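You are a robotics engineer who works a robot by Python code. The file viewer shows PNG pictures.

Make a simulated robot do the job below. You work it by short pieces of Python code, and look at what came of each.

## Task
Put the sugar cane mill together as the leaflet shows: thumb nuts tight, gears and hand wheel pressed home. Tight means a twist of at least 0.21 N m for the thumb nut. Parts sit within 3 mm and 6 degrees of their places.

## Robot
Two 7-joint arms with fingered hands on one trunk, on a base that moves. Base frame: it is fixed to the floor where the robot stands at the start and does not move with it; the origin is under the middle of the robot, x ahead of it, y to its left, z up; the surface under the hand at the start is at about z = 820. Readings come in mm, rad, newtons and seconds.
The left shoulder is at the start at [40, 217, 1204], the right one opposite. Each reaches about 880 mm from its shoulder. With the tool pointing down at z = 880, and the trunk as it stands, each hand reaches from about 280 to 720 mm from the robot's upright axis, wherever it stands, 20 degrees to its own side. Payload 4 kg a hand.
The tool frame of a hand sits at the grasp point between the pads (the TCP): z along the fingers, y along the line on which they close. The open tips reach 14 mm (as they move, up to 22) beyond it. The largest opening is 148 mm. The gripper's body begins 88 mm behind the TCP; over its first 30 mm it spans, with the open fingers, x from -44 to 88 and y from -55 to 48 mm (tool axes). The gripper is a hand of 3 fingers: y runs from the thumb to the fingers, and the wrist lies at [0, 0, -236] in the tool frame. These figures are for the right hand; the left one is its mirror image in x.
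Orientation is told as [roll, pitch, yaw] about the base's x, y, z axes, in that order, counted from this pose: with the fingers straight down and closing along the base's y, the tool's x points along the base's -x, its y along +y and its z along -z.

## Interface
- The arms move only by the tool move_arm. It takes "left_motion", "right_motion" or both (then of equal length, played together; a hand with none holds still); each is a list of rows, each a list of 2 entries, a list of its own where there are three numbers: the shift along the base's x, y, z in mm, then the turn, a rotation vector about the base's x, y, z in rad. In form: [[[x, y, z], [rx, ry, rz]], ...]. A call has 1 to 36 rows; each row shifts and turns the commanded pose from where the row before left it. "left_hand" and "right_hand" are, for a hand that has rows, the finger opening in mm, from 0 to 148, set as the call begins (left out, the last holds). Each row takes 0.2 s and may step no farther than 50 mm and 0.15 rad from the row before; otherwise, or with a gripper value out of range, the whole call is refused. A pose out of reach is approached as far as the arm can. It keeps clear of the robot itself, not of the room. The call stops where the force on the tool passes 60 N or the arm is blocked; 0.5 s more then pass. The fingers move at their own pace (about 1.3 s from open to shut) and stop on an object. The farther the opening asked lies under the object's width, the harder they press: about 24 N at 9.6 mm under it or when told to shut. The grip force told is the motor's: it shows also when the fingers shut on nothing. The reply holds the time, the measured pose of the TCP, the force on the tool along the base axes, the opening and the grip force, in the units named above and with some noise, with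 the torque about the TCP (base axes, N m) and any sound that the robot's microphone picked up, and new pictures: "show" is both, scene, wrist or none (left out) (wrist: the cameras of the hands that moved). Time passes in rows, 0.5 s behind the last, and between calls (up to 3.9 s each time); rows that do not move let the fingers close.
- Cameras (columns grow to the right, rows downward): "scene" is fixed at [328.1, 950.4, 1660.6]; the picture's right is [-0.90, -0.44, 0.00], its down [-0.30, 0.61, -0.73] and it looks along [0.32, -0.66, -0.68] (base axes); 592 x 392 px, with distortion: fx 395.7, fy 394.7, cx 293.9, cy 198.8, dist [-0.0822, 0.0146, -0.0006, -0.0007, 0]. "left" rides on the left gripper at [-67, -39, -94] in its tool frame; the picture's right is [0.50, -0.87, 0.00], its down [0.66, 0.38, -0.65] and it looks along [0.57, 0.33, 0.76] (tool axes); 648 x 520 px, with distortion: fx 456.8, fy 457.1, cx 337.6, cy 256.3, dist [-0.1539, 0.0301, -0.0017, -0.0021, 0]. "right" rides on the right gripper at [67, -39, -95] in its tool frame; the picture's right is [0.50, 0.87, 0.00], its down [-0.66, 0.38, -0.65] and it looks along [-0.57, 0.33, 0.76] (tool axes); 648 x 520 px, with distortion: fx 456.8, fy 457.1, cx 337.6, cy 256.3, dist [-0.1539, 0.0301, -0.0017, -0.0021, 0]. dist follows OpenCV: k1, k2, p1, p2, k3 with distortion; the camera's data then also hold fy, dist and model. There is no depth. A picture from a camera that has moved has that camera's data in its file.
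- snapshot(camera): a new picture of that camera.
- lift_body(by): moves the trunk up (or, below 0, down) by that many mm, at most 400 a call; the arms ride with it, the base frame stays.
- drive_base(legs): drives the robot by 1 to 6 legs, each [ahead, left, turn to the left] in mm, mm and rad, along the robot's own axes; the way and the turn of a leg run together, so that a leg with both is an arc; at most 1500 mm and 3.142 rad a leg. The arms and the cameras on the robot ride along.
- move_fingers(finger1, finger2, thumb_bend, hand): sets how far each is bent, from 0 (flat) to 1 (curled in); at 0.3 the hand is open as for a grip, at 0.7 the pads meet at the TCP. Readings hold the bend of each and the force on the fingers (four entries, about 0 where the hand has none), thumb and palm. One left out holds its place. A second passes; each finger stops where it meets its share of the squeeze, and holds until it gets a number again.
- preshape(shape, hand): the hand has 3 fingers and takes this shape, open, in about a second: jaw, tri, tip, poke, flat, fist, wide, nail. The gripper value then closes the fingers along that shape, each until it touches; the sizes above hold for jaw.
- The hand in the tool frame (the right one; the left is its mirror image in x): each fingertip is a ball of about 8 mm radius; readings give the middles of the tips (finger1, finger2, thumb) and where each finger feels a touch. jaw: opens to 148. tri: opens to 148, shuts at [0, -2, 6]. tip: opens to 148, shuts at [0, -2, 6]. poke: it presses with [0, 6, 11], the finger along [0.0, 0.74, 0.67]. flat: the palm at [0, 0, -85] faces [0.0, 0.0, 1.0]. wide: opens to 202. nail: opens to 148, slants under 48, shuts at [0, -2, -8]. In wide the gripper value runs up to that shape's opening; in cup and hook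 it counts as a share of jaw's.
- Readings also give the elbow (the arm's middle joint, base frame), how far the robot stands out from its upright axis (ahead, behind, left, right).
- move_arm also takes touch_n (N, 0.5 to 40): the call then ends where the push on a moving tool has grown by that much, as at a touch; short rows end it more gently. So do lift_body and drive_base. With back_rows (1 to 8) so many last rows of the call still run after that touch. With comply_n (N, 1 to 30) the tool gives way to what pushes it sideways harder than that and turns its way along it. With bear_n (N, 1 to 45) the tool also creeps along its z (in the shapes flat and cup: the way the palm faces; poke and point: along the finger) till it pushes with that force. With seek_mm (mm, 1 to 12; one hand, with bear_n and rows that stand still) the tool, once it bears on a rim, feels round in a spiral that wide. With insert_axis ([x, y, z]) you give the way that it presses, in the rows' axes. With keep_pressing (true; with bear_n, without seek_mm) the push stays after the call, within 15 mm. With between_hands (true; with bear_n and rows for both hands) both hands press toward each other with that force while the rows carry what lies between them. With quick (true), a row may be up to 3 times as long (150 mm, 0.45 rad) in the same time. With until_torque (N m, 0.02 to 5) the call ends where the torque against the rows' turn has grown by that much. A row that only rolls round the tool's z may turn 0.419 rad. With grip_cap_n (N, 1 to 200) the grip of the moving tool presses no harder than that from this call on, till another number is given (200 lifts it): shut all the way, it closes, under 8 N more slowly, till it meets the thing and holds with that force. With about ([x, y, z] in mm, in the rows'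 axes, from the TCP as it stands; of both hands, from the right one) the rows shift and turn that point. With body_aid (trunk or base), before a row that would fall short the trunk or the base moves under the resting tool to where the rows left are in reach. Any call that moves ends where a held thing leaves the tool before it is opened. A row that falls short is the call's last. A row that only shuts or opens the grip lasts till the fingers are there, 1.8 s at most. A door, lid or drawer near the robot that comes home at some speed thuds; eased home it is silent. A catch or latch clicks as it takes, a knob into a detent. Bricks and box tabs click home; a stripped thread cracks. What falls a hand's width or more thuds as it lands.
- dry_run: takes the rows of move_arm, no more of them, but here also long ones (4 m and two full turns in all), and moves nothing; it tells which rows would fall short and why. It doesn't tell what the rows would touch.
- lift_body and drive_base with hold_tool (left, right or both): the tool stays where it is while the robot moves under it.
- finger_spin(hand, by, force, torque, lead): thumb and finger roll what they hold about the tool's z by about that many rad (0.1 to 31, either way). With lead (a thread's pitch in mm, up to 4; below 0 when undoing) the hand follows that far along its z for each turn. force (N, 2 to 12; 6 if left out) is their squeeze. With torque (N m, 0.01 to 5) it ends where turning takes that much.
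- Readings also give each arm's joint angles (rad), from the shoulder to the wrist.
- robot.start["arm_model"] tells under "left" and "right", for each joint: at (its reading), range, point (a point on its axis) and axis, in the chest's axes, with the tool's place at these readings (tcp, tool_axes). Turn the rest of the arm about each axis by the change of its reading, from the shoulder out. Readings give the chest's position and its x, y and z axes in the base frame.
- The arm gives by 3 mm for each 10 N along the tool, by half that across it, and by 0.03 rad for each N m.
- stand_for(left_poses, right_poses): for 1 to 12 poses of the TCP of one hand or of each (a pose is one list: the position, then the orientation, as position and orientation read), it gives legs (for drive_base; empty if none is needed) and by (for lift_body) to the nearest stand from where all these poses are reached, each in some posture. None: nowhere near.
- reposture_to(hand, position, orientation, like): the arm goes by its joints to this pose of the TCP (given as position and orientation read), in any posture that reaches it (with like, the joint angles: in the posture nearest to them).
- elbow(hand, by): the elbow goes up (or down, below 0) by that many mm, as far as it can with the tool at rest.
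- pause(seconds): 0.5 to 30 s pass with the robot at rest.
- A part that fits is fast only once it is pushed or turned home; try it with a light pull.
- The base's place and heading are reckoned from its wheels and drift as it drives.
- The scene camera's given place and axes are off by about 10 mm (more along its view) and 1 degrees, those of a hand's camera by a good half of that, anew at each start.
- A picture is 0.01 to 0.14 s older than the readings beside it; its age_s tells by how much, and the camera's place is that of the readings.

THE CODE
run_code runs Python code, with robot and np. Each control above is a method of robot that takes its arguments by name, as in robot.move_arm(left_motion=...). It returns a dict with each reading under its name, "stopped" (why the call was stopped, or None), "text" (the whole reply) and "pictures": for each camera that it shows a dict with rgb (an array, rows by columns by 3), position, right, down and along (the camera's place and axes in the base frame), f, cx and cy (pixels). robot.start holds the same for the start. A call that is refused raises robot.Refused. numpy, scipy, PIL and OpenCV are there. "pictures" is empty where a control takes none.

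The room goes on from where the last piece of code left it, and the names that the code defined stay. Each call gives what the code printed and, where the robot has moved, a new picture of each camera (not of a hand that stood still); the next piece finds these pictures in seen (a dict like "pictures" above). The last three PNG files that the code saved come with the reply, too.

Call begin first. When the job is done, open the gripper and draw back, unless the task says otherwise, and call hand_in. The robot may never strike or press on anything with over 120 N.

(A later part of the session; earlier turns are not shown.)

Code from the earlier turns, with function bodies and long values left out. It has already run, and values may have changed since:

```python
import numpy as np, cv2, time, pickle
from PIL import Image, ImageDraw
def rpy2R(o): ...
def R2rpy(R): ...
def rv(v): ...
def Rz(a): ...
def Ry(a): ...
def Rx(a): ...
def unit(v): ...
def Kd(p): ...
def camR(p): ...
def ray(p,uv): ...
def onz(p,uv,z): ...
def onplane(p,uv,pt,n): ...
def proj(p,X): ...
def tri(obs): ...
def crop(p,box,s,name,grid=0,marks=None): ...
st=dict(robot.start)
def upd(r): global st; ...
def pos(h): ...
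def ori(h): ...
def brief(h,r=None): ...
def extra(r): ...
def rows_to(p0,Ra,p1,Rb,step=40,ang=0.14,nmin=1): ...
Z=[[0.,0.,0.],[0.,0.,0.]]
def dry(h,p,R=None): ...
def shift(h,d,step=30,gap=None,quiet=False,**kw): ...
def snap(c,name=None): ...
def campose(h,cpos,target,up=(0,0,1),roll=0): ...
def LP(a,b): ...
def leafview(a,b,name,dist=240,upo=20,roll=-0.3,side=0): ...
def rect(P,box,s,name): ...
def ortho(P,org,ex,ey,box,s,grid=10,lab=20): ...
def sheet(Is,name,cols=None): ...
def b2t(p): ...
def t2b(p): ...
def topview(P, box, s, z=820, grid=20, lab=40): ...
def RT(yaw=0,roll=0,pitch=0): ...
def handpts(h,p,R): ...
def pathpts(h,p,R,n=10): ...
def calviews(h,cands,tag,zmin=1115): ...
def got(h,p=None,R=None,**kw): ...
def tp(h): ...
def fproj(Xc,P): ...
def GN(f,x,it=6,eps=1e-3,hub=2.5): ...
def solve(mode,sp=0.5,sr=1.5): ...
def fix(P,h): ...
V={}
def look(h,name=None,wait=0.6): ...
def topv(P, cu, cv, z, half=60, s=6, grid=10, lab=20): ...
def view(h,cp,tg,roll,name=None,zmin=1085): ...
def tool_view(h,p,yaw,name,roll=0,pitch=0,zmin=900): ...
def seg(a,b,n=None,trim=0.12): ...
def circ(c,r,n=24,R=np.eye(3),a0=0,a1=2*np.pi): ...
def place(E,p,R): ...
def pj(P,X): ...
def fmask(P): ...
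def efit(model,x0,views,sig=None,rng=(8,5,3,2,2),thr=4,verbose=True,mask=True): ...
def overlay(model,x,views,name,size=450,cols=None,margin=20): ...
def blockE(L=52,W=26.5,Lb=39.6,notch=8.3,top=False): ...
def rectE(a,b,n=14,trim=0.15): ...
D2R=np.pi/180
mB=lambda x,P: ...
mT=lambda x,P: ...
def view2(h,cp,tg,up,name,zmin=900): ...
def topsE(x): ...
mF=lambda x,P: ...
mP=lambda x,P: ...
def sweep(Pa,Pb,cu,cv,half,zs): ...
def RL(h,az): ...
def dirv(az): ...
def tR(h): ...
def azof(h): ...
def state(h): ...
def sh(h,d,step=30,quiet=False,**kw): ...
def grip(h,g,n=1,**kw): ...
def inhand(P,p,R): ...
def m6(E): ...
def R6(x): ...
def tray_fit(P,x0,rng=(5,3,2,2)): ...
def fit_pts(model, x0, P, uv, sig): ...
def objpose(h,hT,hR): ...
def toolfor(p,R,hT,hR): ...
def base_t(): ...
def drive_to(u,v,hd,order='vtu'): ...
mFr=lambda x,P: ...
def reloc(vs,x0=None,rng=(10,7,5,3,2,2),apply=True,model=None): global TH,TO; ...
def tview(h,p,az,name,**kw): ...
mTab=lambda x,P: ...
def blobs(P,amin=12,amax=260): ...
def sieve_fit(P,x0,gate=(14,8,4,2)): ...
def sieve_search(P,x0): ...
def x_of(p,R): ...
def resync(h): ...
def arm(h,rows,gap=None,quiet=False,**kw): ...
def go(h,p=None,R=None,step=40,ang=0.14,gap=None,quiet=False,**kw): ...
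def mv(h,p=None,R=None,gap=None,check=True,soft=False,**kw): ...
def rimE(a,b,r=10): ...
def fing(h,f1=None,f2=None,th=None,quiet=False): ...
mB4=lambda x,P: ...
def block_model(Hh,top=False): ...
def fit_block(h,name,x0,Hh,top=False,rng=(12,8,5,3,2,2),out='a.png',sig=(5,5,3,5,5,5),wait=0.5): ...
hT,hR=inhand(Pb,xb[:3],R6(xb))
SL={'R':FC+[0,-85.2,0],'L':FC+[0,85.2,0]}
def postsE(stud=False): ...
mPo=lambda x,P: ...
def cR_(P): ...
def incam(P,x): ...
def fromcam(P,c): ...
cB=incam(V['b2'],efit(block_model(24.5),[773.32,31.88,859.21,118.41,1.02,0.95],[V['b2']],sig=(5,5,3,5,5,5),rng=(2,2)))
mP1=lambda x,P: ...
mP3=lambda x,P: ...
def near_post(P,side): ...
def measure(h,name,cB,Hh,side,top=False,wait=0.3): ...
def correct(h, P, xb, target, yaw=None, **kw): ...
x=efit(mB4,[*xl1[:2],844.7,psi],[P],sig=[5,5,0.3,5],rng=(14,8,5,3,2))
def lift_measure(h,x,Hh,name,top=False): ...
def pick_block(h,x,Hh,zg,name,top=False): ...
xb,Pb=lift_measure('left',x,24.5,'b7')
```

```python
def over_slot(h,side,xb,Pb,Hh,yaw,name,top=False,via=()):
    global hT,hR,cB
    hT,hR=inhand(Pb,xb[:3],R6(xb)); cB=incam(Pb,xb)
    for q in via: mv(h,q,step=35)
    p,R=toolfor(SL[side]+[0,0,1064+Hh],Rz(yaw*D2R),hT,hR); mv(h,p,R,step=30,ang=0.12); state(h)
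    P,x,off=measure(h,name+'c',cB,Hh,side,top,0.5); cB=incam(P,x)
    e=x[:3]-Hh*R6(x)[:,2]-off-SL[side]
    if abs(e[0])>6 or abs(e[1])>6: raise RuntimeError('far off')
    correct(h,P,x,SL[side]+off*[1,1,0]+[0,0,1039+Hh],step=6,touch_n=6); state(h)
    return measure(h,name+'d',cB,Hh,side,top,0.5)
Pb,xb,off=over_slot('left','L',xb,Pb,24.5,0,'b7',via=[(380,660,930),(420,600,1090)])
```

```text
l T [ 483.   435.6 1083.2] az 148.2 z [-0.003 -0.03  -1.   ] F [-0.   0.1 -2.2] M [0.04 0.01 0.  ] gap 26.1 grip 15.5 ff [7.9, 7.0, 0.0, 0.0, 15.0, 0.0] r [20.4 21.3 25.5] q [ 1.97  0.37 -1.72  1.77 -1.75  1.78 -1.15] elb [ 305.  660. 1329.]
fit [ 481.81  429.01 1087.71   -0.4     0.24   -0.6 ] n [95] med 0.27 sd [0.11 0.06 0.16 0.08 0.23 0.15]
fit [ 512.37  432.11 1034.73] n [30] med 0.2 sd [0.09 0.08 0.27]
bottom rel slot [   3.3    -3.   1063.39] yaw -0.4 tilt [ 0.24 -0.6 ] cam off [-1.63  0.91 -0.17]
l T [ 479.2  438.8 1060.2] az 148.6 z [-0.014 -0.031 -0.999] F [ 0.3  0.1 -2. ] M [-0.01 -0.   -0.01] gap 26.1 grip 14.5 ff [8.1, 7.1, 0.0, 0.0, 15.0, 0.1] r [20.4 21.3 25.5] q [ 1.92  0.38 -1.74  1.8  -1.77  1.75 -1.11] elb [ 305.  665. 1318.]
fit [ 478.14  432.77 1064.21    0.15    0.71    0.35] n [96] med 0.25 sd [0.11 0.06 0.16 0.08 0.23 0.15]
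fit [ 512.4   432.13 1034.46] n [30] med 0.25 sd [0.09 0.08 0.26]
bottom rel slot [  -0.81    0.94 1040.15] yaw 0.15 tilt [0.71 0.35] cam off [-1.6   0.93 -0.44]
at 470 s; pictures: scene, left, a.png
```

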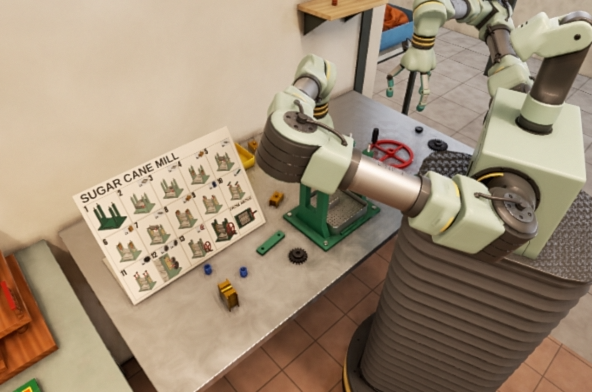

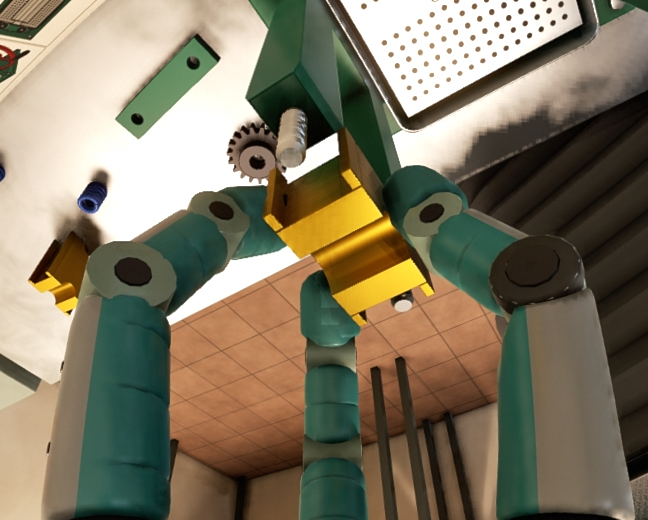

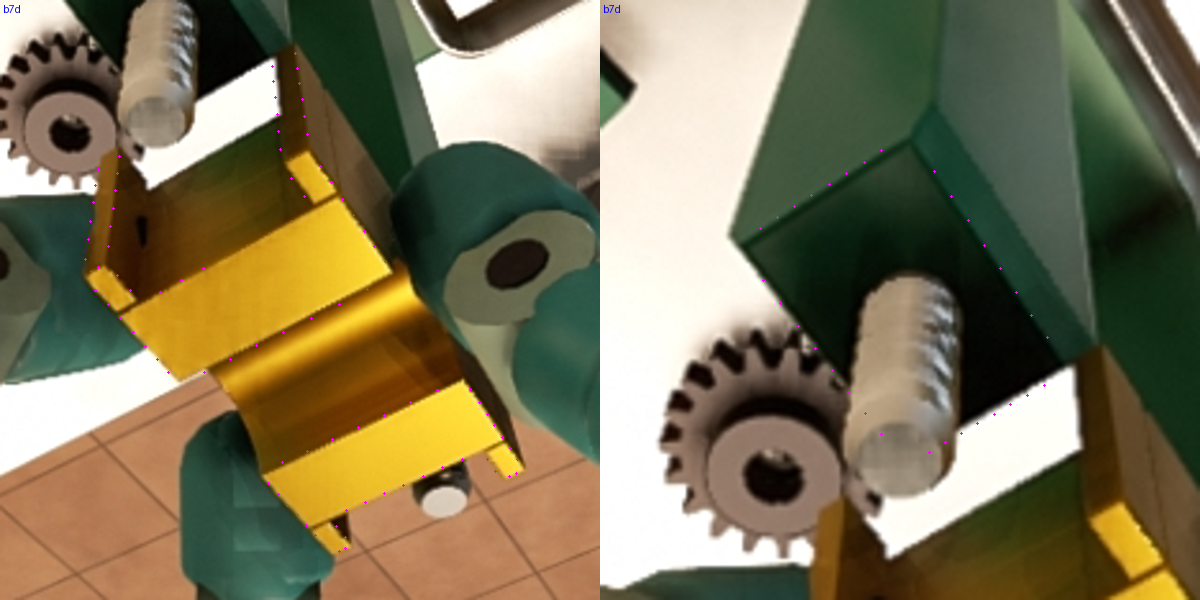

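```python
def insert(h,side,Pb,xb,off,Hh,zend):
    e=xb[:3]-Hh*R6(xb)[:,2]-off-SL[side]
    sh(h,[-0.7*e[0],-0.7*e[1],-2],step=1.5,quiet=True)
    r=sh(h,[0,0,-20],step=2,touch_n=7)
    if r['stopped']: return r
    return sh(h,[0,0,zend-tp(h)[2]],step=3,touch_n=7)
r=insert('left','L',Pb,xb,off,24.5,975.5)
if not r['stopped']:
    for b in(0.64,0.62,0.60):
        r=fing('left',th=b)
        if st['left_finger forces'][4]<0.5: break
    upd(robot.pause(seconds=1)); fing('left',0.56,0.56,0.56)
    r=sh('left',[0,0,110],step=8,touch_n=6)
```

```text
l T [ 480.3  437.4 1037.4] az 148.6 z [-0.014 -0.031 -0.999] F [-0.2 -0.2 -3. ] M [-0.    0.01  0.  ] gap 26.7 grip 14.0 ff [7.2, 6.6, 0.0, 0.1, 13.5, 0.0] r [21.4 21.9 25.5] q [ 1.88  0.38 -1.75  1.82 -1.8   1.71 -1.08] elb [ 312.  665. 1304.]
    {'left_touch': [[-17.0, 7.7, 7.2], [16.5, 8.3, 6.2], [-0.1, -20.1, 10.1]], 'stops so far': 1}
l T [480.3 439.7 977.6] az 148.8 z [-0.014 -0.032 -0.999] F [ 0.8  4.4 -0.9] M [-0.01 -0.    0.03] gap 26.1 grip 18.7 ff [10.3, 9.8, 0.1, 0.1, 16.6, 0.0] r [19.5 19.  25.6] q [ 1.78  0.38 -1.8   1.84 -1.89  1.62 -1.01] elb [ 322.  671. 1263.]
    {'left_touch': [[-16.4, 5.8, 6.8], [15.7, 5.3, 7.1], [-0.2, -21.4, 10.0]], 'stops so far': 1}
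l T [481.8 440.8 976.9] az 148.8 z [-0.015 -0.032 -0.999] F [-0.2  4.5 -2.4] M [-0.   -0.02  0.03] gap 28.6 grip 4.8 ff [3.6, 2.5, 0.0, 0.0, 2.2, 0.1] r [20.1 18.9 29.8] q [ 1.78  0.38 -1.8   1.84 -1.88  1.62 -1.01] elb [ 319.  673. 1265.]
   bend [0.64, 0.64, 0.63] tips [[-17.5, 9.8, 5.5], [16.6, 9.1, 4.7], [-0.2, -29.8, 11.5]] [[-17.1, 3.7, 7.5], [16.6, 3.7, 4.5], [-0.2, -23.8, 11.0]]
l T [479.4 439.2 976.6] az 148.8 z [-0.015 -0.033 -0.999] F [-0.2  1.6 -0.1] M [0.01 0.01 0.04] gap 25.1 grip 0.2 ff [0.1, 0.0, 0.0, 0.1, 0.1, 0.0] r [18.1 18.9 26.8] q [ 1.78  0.38 -1.8   1.84 -1.88  1.62 -1.01] elb [ 322.  671. 1263.]
   bend [0.64, 0.64, 0.62] tips [[-15.9, 8.7, 6.4], [16.3, 9.5, 5.8], [0.1, -26.8, 7.4]] None
l T [479.2 439.3 976.7] az 148.8 z [-0.015 -0.033 -0.999] F [ 0.   1.  -0.3] M [-0.   -0.02 -0.03] gap 43.3 grip 0.1 ff [0.0, 0.1, 0.1, 0.1, 0.0, 0.0] r [33.4 32.9 33.6] q [ 1.78  0.38 -1.8   1.84 -1.88  1.62 -1.01] elb [ 322.  671. 1263.]
   bend [0.56, 0.56, 0.56] tips [[-28.9, 16.8, 6.1], [28.2, 17.0, 5.6], [0.0, -33.6, 5.6]] None
l T [ 480.1  438.9 1087.7] az 148.8 z [-0.015 -0.033 -0.999] F [0.2 0.2 0.7] M [ 0.01 -0.03  0.01] gap 43.5 grip 0.2 ff [0.0, 0.0, 0.0, 0.0, 0.1, 0.0] r [33.4 34.2 33.6] q [ 1.98  0.38 -1.73  1.76 -1.73  1.79 -1.16] elb [ 303.  665. 1334.]
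    {'stops so far': 1}
at 489 s; pictures: scene, left
```

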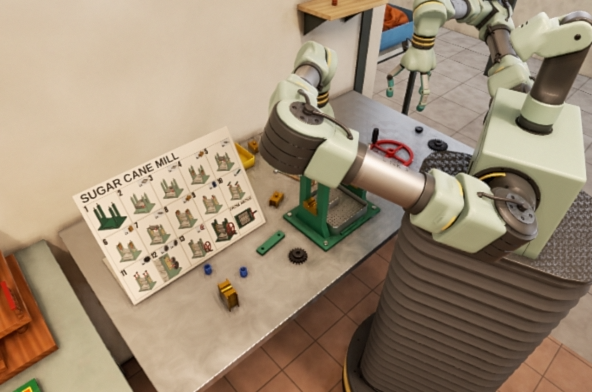

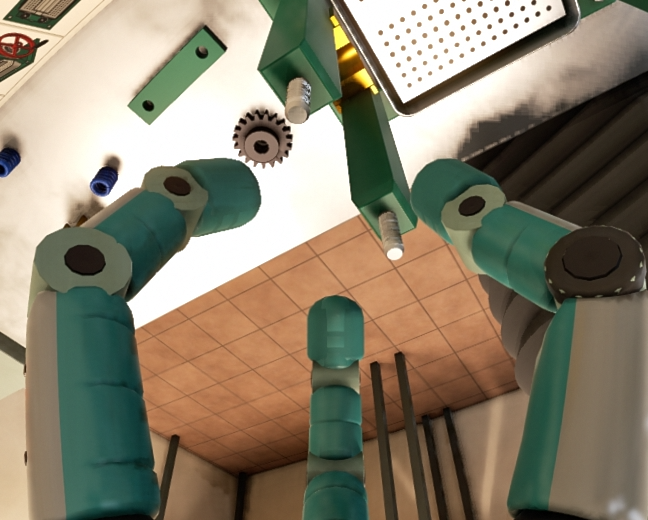

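```python
mv('left',[470,530,1090],gap=148); mv('left',[480,570,1010],RL('left',-90)); Pl=look('left','c0'); state('left')
mv('right',[480,90,1090],RL('right',90),gap=148); mv('right',[480,120,1010]); Pr=look('right','c1'); state('right')
def sideview(P,side,z0,z1,s=6,half=60,d=13.4):
    sg=1 if side=='L' else -1
    return ortho(P,SL[side]+[0,sg*d,0],[-sg,0,0],[0,0,1],(-half,z0,half,z1),s)
sheet([sideview(Pl,'L',860,980),sideview(Pr,'R',860,980)],'a.png')
mv('right',[620,110,1030],RL('right',50)); look('right','ro0')
mv('right',[640,230,1080],RL('right',5)); look('right','ro1'); state('right')
sheet([Image.fromarray(V[n]['rgb']) for n in ['ro0','ro1']],'b.png',2)
```

```text
l T [ 479.2  570.3 1010.8] az -90.2 z [ 0.    -0.001 -1.   ] F [0.1 0.3 0.3] M [-0.02  0.03  0.04] gap 147.2 grip 0.1 ff [0.0, 0.0, 0.0, 0.1, 0.1, 0.1] r [81.9 81.6 81.9] q [ 1.77  0.64 -1.71  1.78 -2.    1.84  0.7 ] elb [ 253.  739. 1258.]
r T [ 478.7  119.4 1009.1] az 90.2 z [-0.003  0.001 -1.   ] F [-0.2 -0.6  0.1] M [-0.01 -0.01  0.03] gap 147.1 grip 0.0 ff [0.1, 0.0, 0.0, 0.1, 0.0, 0.1] r [82.  81.2 81.6] q [ 1.96  1.01 -1.85  2.39 -1.94  1.75  1.68] elb [ 480. -160. 1281.]
r T [ 640.6  231.2 1080.2] az 5.3 z [-0.004 -0.004 -1.   ] F [ 0.  -0.3 -0.6] M [ 0.04 -0.02 -0.02] gap 147.1 grip 0.1 ff [0.1, 0.1, 0.0, 0.0, 0.0, 0.0] r [82.  81.2 81.6] q [ 1.92  0.62 -1.74  1.57 -1.94  1.97  2.65] elb [ 531.  -28. 1299.]
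at 505 s; pictures: scene, right, left, a.png, b.png
```

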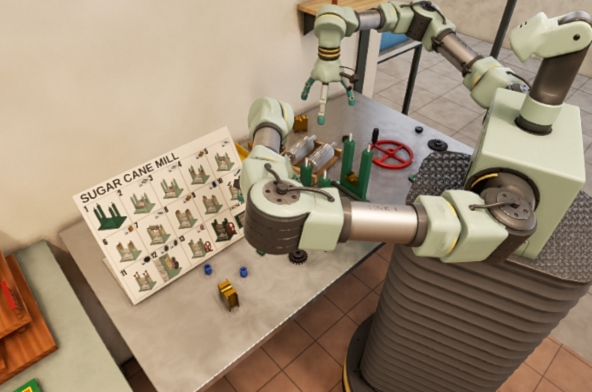

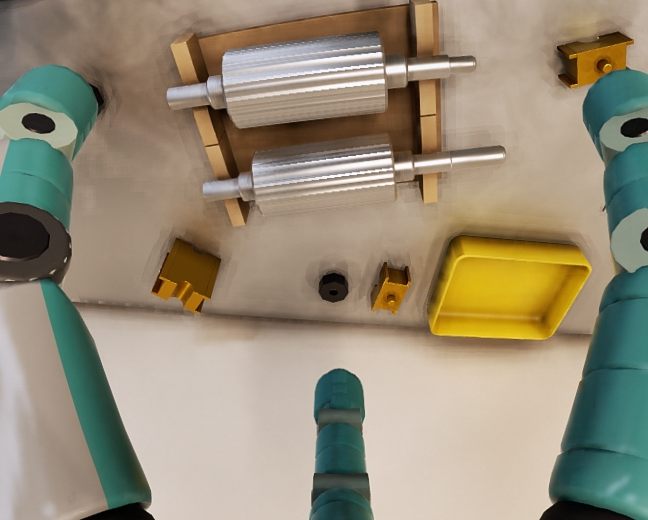

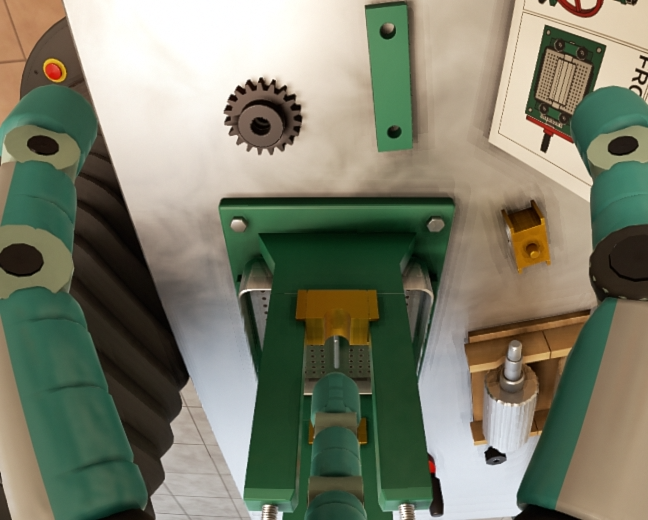

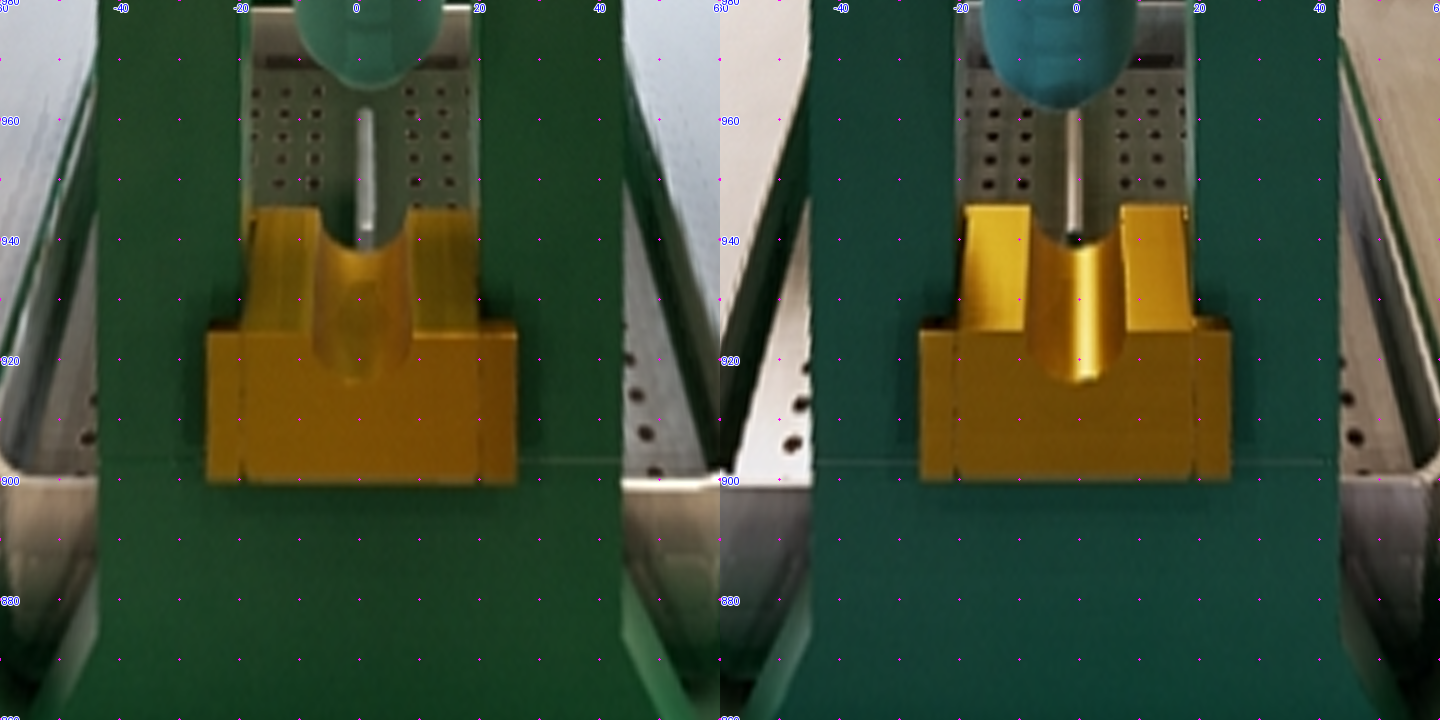

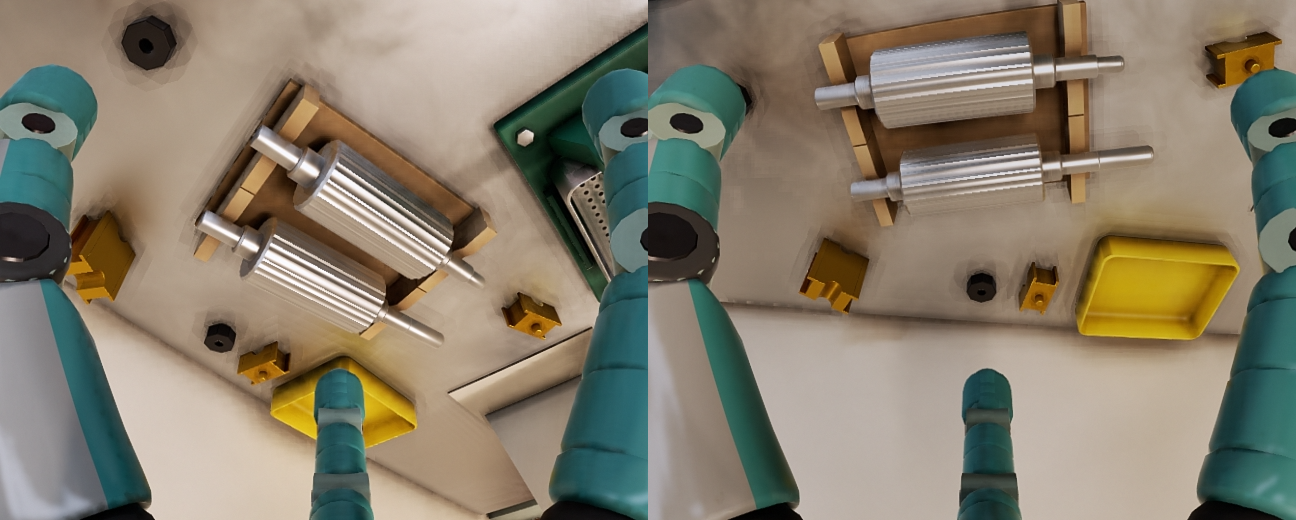

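```python
print(tri([(V['ro0'],(442,341)),(V['ro1'],(505,153)),(V['t7'],(194,281))]))
print(tri([(V['ro0'],(204,216)),(V['ro1'],(203,191)),(V['s1'],(370,232)),(V['s2'],(213,201))]))
print(tri([(V['ro0'],(259,135)),(V['ro1'],(168,98)),(V['s1'],(474,152)),(V['s2'],(335,245))]))
sheet([ortho(V[n],[740,235,862],-dirv(102),dirv(12),(-160,-110,120,50),5) for n in['t7','ro1']],'a.png',1)
```

```text
(array([710.129, 370.008, 863.497]), array([1.545, 0.692, 2.185]))
(array([770.139, 132.926, 861.097]), array([1.995, 2.222, 1.335, 2.649]))
(array([691.425, 112.716, 860.96 ]), array([2.014, 2.15 , 0.72 , 1.79 ]))
at 505 s; pictures: a.png
```

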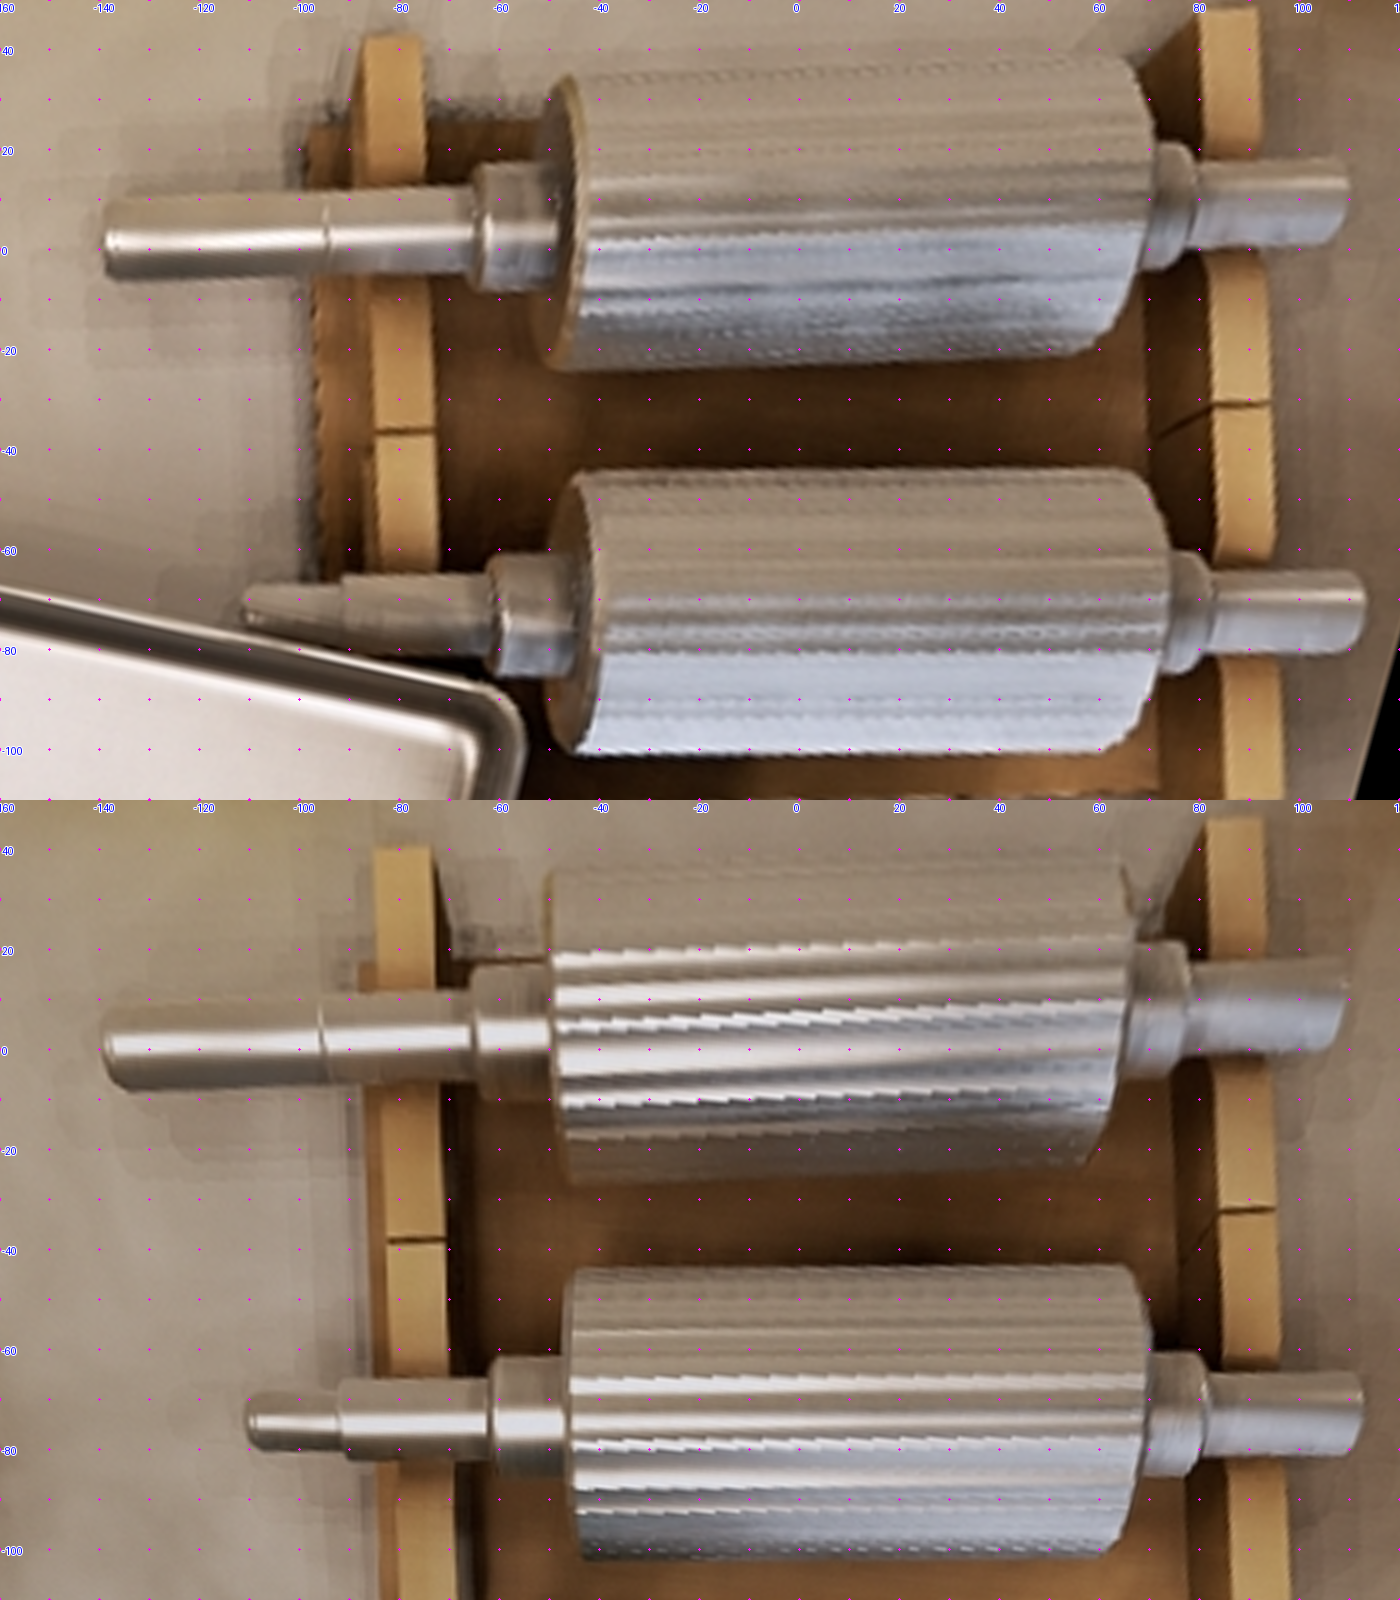

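```python
def rollE(long=True):
    # (x0,x1,r) along the axis; +x is the gear end
    return [(-55,55,28),(57,71,12),(-71,-57,12),(73,145 if long else 101,8),(-101,-73,8)]
def roller_model(long=True,use=None):
    def m(x,P):
        a=np.array([np.cos(x[3]*D2R)*np.cos(x[4]*D2R),np.sin(x[3]*D2R)*np.cos(x[4]*D2R),np.sin(x[4]*D2R)]); c=np.array(x[:3]); d=P['position']-c; s=d@a; w=d-s*a; D=np.linalg.norm(w); w/=D; n=np.cross(a,w); E=[]
        for x0,x1,r in rollE(long):
            for sg in(1,-1):
                o=r*(r/D*w+sg*np.sqrt(1-(r/D)**2)*n); E.append(seg(c+x0*a+o,c+x1*a+o,10 if r!=12 else 4,0.1))
        Rc=np.array([w,n,a]).T
        for xx,r,k in[(55.5,27.5,12),(-55.5,27.5,12),(71.2,11.5,8),(-71.2,11.5,8),(145.8 if long else 120.5,7 if long else 5,5),(-101.7,7,5)]:
            E.append(circ(c+xx*a,r,k,Rc,-1.2,1.2))
        return np.vstack(E)
    return m
mRL=roller_model(True); mRS=roller_model(False)
cL=np.array([740,235,862])-6.8*dirv(102)+5*dirv(12); cS=np.array([740,235,862])-10*dirv(102)-73.3*dirv(12)
vs=[V[n] for n in['ro0','ro1','s1','s2']]
xRL=efit(mRL,[*cL,103.5,0],vs,sig=(3,3,3,2,1),rng=(3,2,2)); xRS=efit(mRS,[*cS,102.3,0],vs,sig=(3,3,3,2,1),rng=(3,2,2))
az=xRL[3]-90; p=np.r_[xRL[:2],0]-20.5*dirv(az)+2*dirv(xRL[3])
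mv('right',p+[0,0,1000],RL('right',az)); fing('right',0.55,0.38,0.55)
mv('right',p+[0,0,925],step=20); P=look('right','ro2'); state('right')
x=efit(mRL,xRL,[P],sig=(3,3,.3,2,.1),rng=(4,3,2,2))
sheet(overlay(mRL,xRL,vs[:2],None,600)+overlay(mRL,x,[P],None,600),'a.png')
```

```text
fit [747.78 230.01 860.01 103.74  -0.67] n [120, 102, 113, 97] med 0.49 sd [0.04 0.07 0.08 0.03 0.05]
fit [670.83 210.46 859.67 102.25  -0.33] n [109, 103, 59, 107] med 0.39 sd [0.03 0.06 0.07 0.03 0.05]
r T [ 727.1  227.7 1000.1] az 13.7 z [ 0.002 -0.002 -1.   ] F [ 0.6 -0.4 -0.1] M [-0.01  0.01  0.01] gap 55.4 grip 0.0 ff [0.1, 0.1, 0.1, 0.0, 0.0, 0.1] r [41.7 68.  40. ] q [ 1.75  0.53 -1.8   1.2  -1.95  1.81  2.29] elb [ 546.    8. 1253.]
   bend [0.51, 0.38, 0.55] tips [[36.1, 20.9, 9.0], [-58.8, 34.1, 6.5], [-0.4, -40.0, 8.0]] None
r T [727.9 228.5 923.6] az 13.7 z [ 0.002 -0.002 -1.   ] F [-0.   0.1 -0.6] M [-0.02  0.02  0.  ] gap 46.9 grip 0.0 ff [0.0, 0.0, 0.0, 0.1, 0.0, 0.1] r [36.  68.  35.8] q [ 1.61  0.53 -1.78  1.2  -1.99  1.68  2.36] elb [ 551.    7. 1206.]
fit [748.4  229.92 859.73 103.68  -0.68] n [42] med 0.27 sd [0.1  0.11 0.18 0.07 0.1 ]
at 509 s; pictures: scene, right, a.png
```

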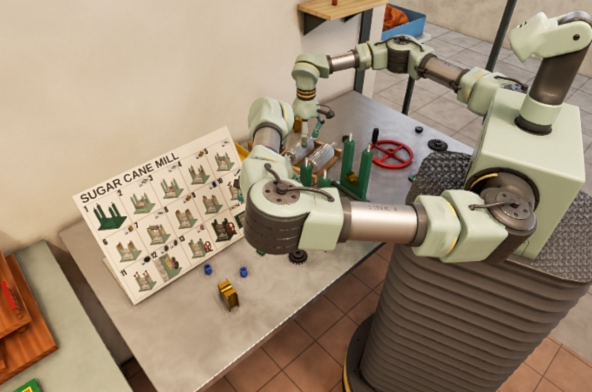

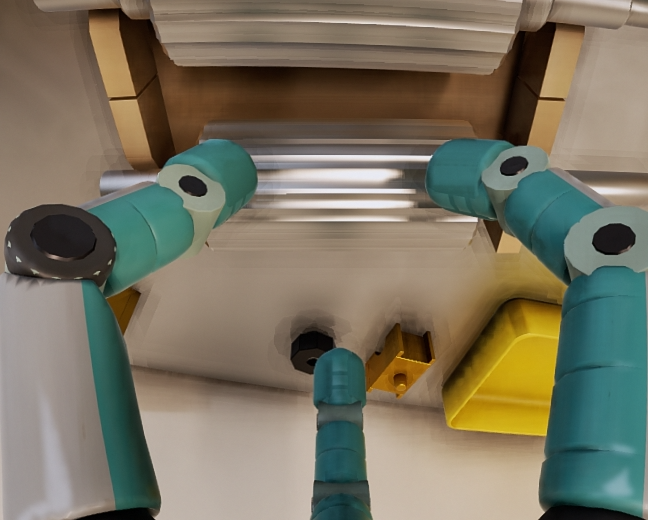

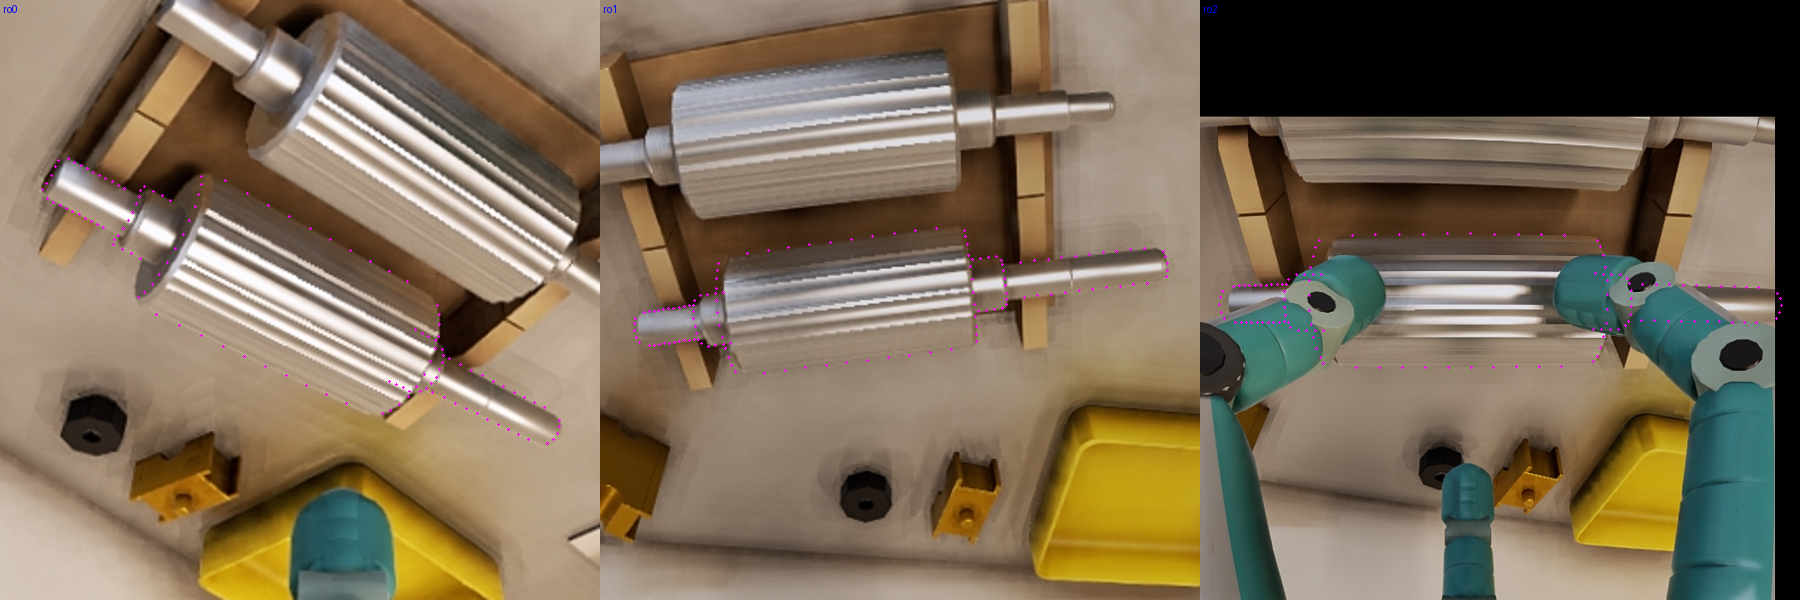

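```python
xRL[:2]=[748.2,230.0]; p=np.r_[xRL[:2],0]-20.5*dirv(az)+2*dirv(xRL[3])
mv('right',p+[0,0,890],step=12)
r=mv('right',p+[0,0,858],step=3,touch_n=3,soft=True); state('right')
if not r['stopped']:
    r=sh('right',5*dirv(az),step=1.5)
    r=fing('right',f2=0.62); upd(robot.pause(seconds=1)); state('right'); print(st['right_fingertips'],st.get('right_touch'))
```

```text
STOP stopped in row 11 (right hand): the force on the tool changed by as much as was asked; the commanded pose now lies on th
r T [728.2 226.7 859.2] az 13.5 z [ 0.003  0.001 -1.   ] F [2.8 0.5 0.8] M [ 0.03  0.08 -0.19] gap 48.0 grip 1.4 ff [2.9, 0.0, 0.0, 0.0, 0.1, 0.0] r [37.7 68.  35.8] q [ 1.49  0.51 -1.77  1.14 -2.01  1.57  2.38] elb [ 547.   16. 1165.]
at 514 s; pictures: scene, right
```

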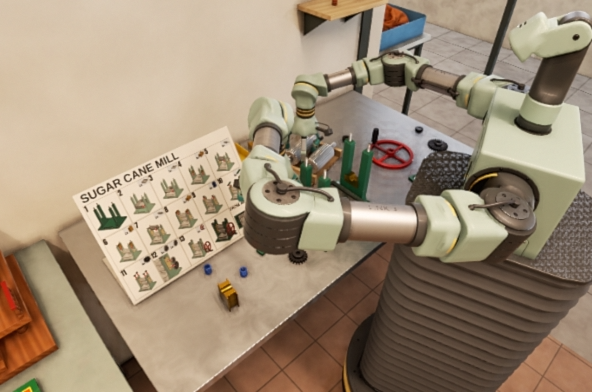

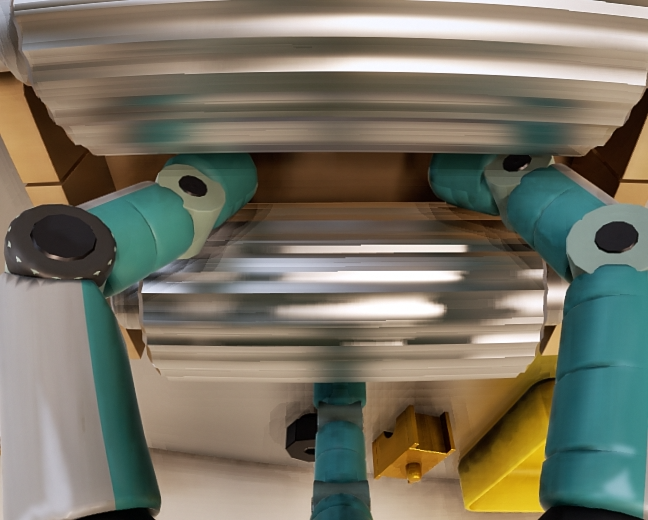

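```python
r=sh('right',5*dirv(az)+[0,0,-1],step=1.5)
r=fing('right',f2=0.62); r=upd(robot.pause(seconds=1)); state('right'); print(st['right_fingertips'],r.get('right_touch'))
```

```text
r T [732.4 227.9 859.6] az 13.7 z [ 0.005 -0.003 -1.   ] F [-0.7  0.1  0.6] M [ 0.03  0.02 -0.02] gap 49.8 grip 0.7 ff [0.0, 0.0, 0.1, 0.1, 0.7, 0.1] r [39.3 68.  35.8] q [ 1.48  0.5  -1.77  1.11 -2.    1.57  2.37] elb [ 553.   21. 1164.]
    {'right_touch': [None, None, [-6.1, -33.4, 2.8]], 'stops so far': 1}
r T [733.9 227.6 859.6] az 13.7 z [ 0.006 -0.003 -1.   ] F [1.3 1.  0.1] M [-0.   -0.02  0.01] gap 46.5 grip 8.5 ff [3.7, 9.1, 0.0, 0.0, 3.8, 0.1] r [36.2 47.4 35.3] q [ 1.49  0.5  -1.77  1.11 -2.    1.57  2.37] elb [ 553.   21. 1164.]
   bend [0.55, 0.48, 0.57] tips [[31.4, 18.0, 7.5], [-40.7, 24.2, 7.4], [0.4, -35.3, 6.4]] [[25.6, 21.4, 5.3], [-37.5, 20.7, 6.0], [-5.2, -33.4, 4.3]]
r T [733.8 227.7 859.5] az 13.7 z [ 0.006 -0.003 -1.   ] F [2.  0.7 0.5] M [-0.06  0.01  0.  ] gap 46.4 grip 8.7 ff [3.7, 9.2, 0.0, 0.0, 3.8, 0.1] r [35.8 47.4 35.6] q [ 1.49  0.5  -1.77  1.11 -2.    1.57  2.37] elb [ 553.   21. 1164.]
[[30.5, 18.8, 6.2], [-40.7, 24.2, 7.4], [-0.5, -35.6, 8.1]] [[25.8, 21.0, 5.1], [-36.2, 21.4, 6.6], [-4.8, -33.3, 4.2]]
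at 519 s; pictures: scene, right
```

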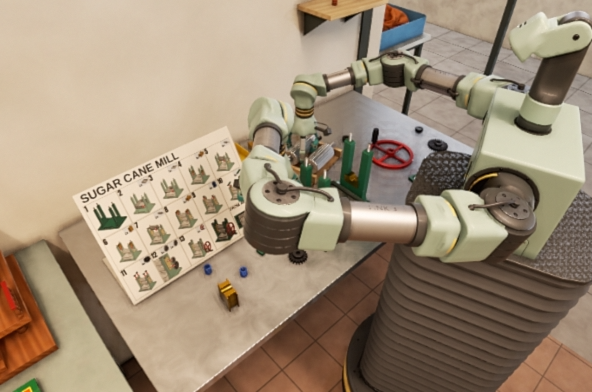

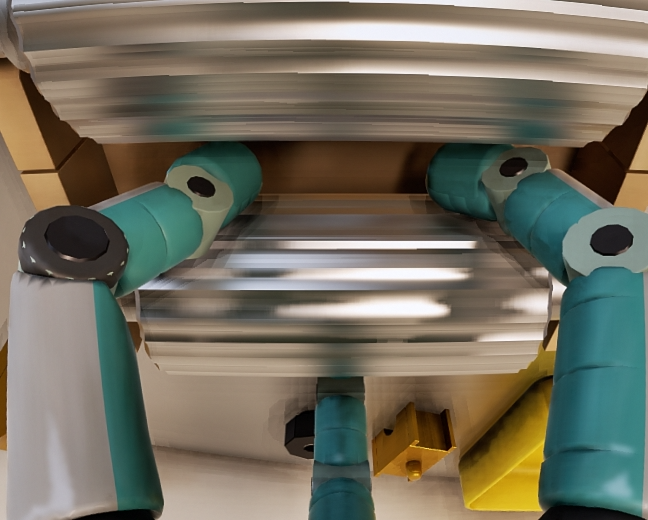

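```python
r=grip('right',34,3); print(st['right_fingertips'])
r=upd(robot.pause(seconds=2)); state('right'); print(st['right_fingertips'],r.get('right_touch'))
```

```text
r T [733.1 224.8 856.5] az 13.3 z [-0.003 -0.005 -1.   ] F [-2.8 -1.   0.1] M [-0.07  0.11 -0.22] gap 48.2 grip 24.2 ff [11.4, 27.5, 0.1, 0.0, 20.3, 0.0] r [12.7 52.1 20.1] q [ 1.48  0.5  -1.77  1.11 -2.    1.57  2.37] elb [ 551.   22. 1165.]
    {'left_mean force': [0.03, 0.17, 0.08], 'right_mean force': [-1.65, -0.37, -0.02], 'right_touch': [[8.4, 3.1, -2.1], [-40.6, 26.4, 3.8], [-4.5, -17.5, 3.5]], 'stops so far': 1}
[[12.7, -0.2, -1.7], [-44.1, 27.8, 7.0], [-0.4, -20.1, 2.9]]
r T [731.5 226.8 855.8] az 13.3 z [-0.003 -0.005 -1.   ] F [-3.1 -1.6  0. ] M [-0.02  0.09 -0.12] gap 46.4 grip 24.1 ff [10.3, 23.8, 0.0, 0.0, 17.6, 0.0] r [12.8 53.4 18.7] q [ 1.48  0.5  -1.77  1.11 -2.    1.58  2.37] elb [ 551.   22. 1165.]
[[12.8, -0.9, -0.9], [-45.2, 28.5, 5.3], [0.3, -18.7, 2.9]] [[7.0, 2.1, -2.2], [-41.4, 26.1, 3.6], [-4.2, -14.8, 3.5]]
at 522 s; pictures: scene, right
```

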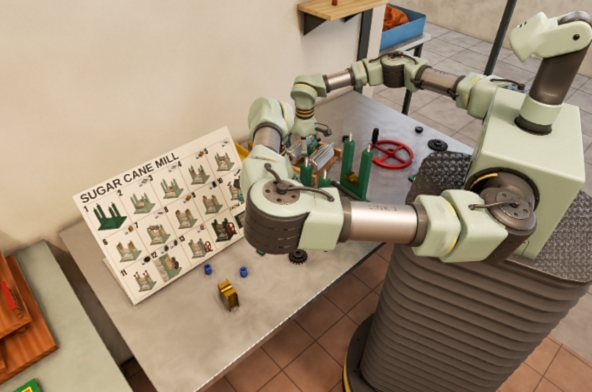

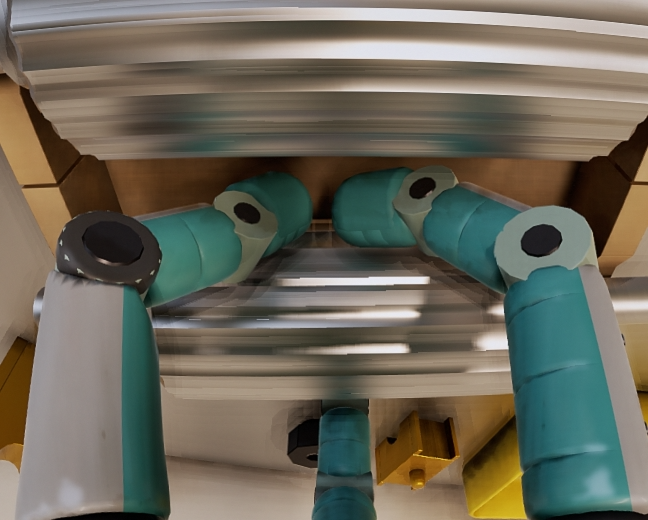

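```python
fing('right',0.6,0.40,0.6)
r=upd(robot.pause(seconds=1)); fing('right',0.57,0.38,0.57)
r=sh('right',[0,0,65],step=5,touch_n=6)
P=look('right','ro3'); state('right')
x=efit(mRL,xRL,[P],sig=(6,6,.3,3,.1),rng=(12,8,5,3,2,2)); x2=efit(mRS,xRS,[P],sig=(6,6,.3,3,.1),rng=(12,8,5,3,2,2))
sheet(overlay(mRL,x,[P],None,800)+overlay(mRS,x2,[P],None,800),'a.png')
```

```text
r T [732.  224.8 859. ] az 13.2 z [-0.004 -0.004 -1.   ] F [-4.5 -2.5  0. ] M [ 0.    0.04 -0.19] gap 20.8 grip 4.4 ff [2.1, 0.1, 0.0, 0.1, 6.8, 0.0] r [28.1 64.  16.7] q [ 1.48  0.5  -1.77  1.11 -2.    1.58  2.37] elb [ 552.   20. 1166.]
   bend [0.61, 0.4, 0.62] tips [[27.2, 7.0, 0.8], [-54.7, 33.3, 6.1], [0.2, -16.7, 1.9]] [[49.0, 12.1, -9.4], None, [-4.8, -13.7, 1.2]]
r T [732.5 225.9 858.4] az 13.3 z [-0.001 -0.002 -1.   ] F [-1.4 -0.2  0.5] M [-0.    0.03 -0.1 ] gap 28.2 grip 1.1 ff [0.7, 0.0, 0.0, 0.1, 2.5, 0.1] r [30.4 67.2 26.4] q [ 1.48  0.5  -1.77  1.11 -2.    1.58  2.37] elb [ 551.   21. 1165.]
   bend [0.61, 0.38, 0.57] tips [[30.0, 4.8, -0.9], [-58.5, 33.1, 6.1], [-0.2, -26.4, 3.1]] [[52.2, 10.5, -10.0], None, [-5.1, -23.2, 2.8]]
r T [733.1 227.4 924. ] az 13.6 z [ 0.004 -0.001 -1.   ] F [-0.  -0.2  0.2] M [0.01 0.03 0.  ] gap 43.7 grip 0.0 ff [0.0, 0.0, 0.0, 0.0, 0.1, 0.1] r [33.2 67.2 33.1] q [ 1.61  0.52 -1.78  1.17 -1.99  1.68  2.34] elb [ 547.   12. 1202.]
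    {'stops so far': 1}
r T [732.9 227.4 924.1] az 13.6 z [ 0.004 -0.001 -1.   ] F [ 0.3 -0.4 -0.5] M [-0.02  0.01  0.  ] gap 43.7 grip 0.0 ff [0.0, 0.0, 0.0, 0.0, 0.0, 0.0] r [33.2 67.2 33.1] q [ 1.61  0.52 -1.78  1.17 -1.99  1.68  2.34] elb [ 547.   12. 1202.]
fit [749.49 233.05 860.17 102.78  -0.65] n [33] med 0.58 sd [0.15 0.2  0.26 0.07 0.1 ]
fit [669.25 209.1  859.97 103.55  -0.33] n [21] med 0.22 sd [0.07 0.1  0.19 0.06 0.1 ]
at 530 s; pictures: scene, right, a.png
```

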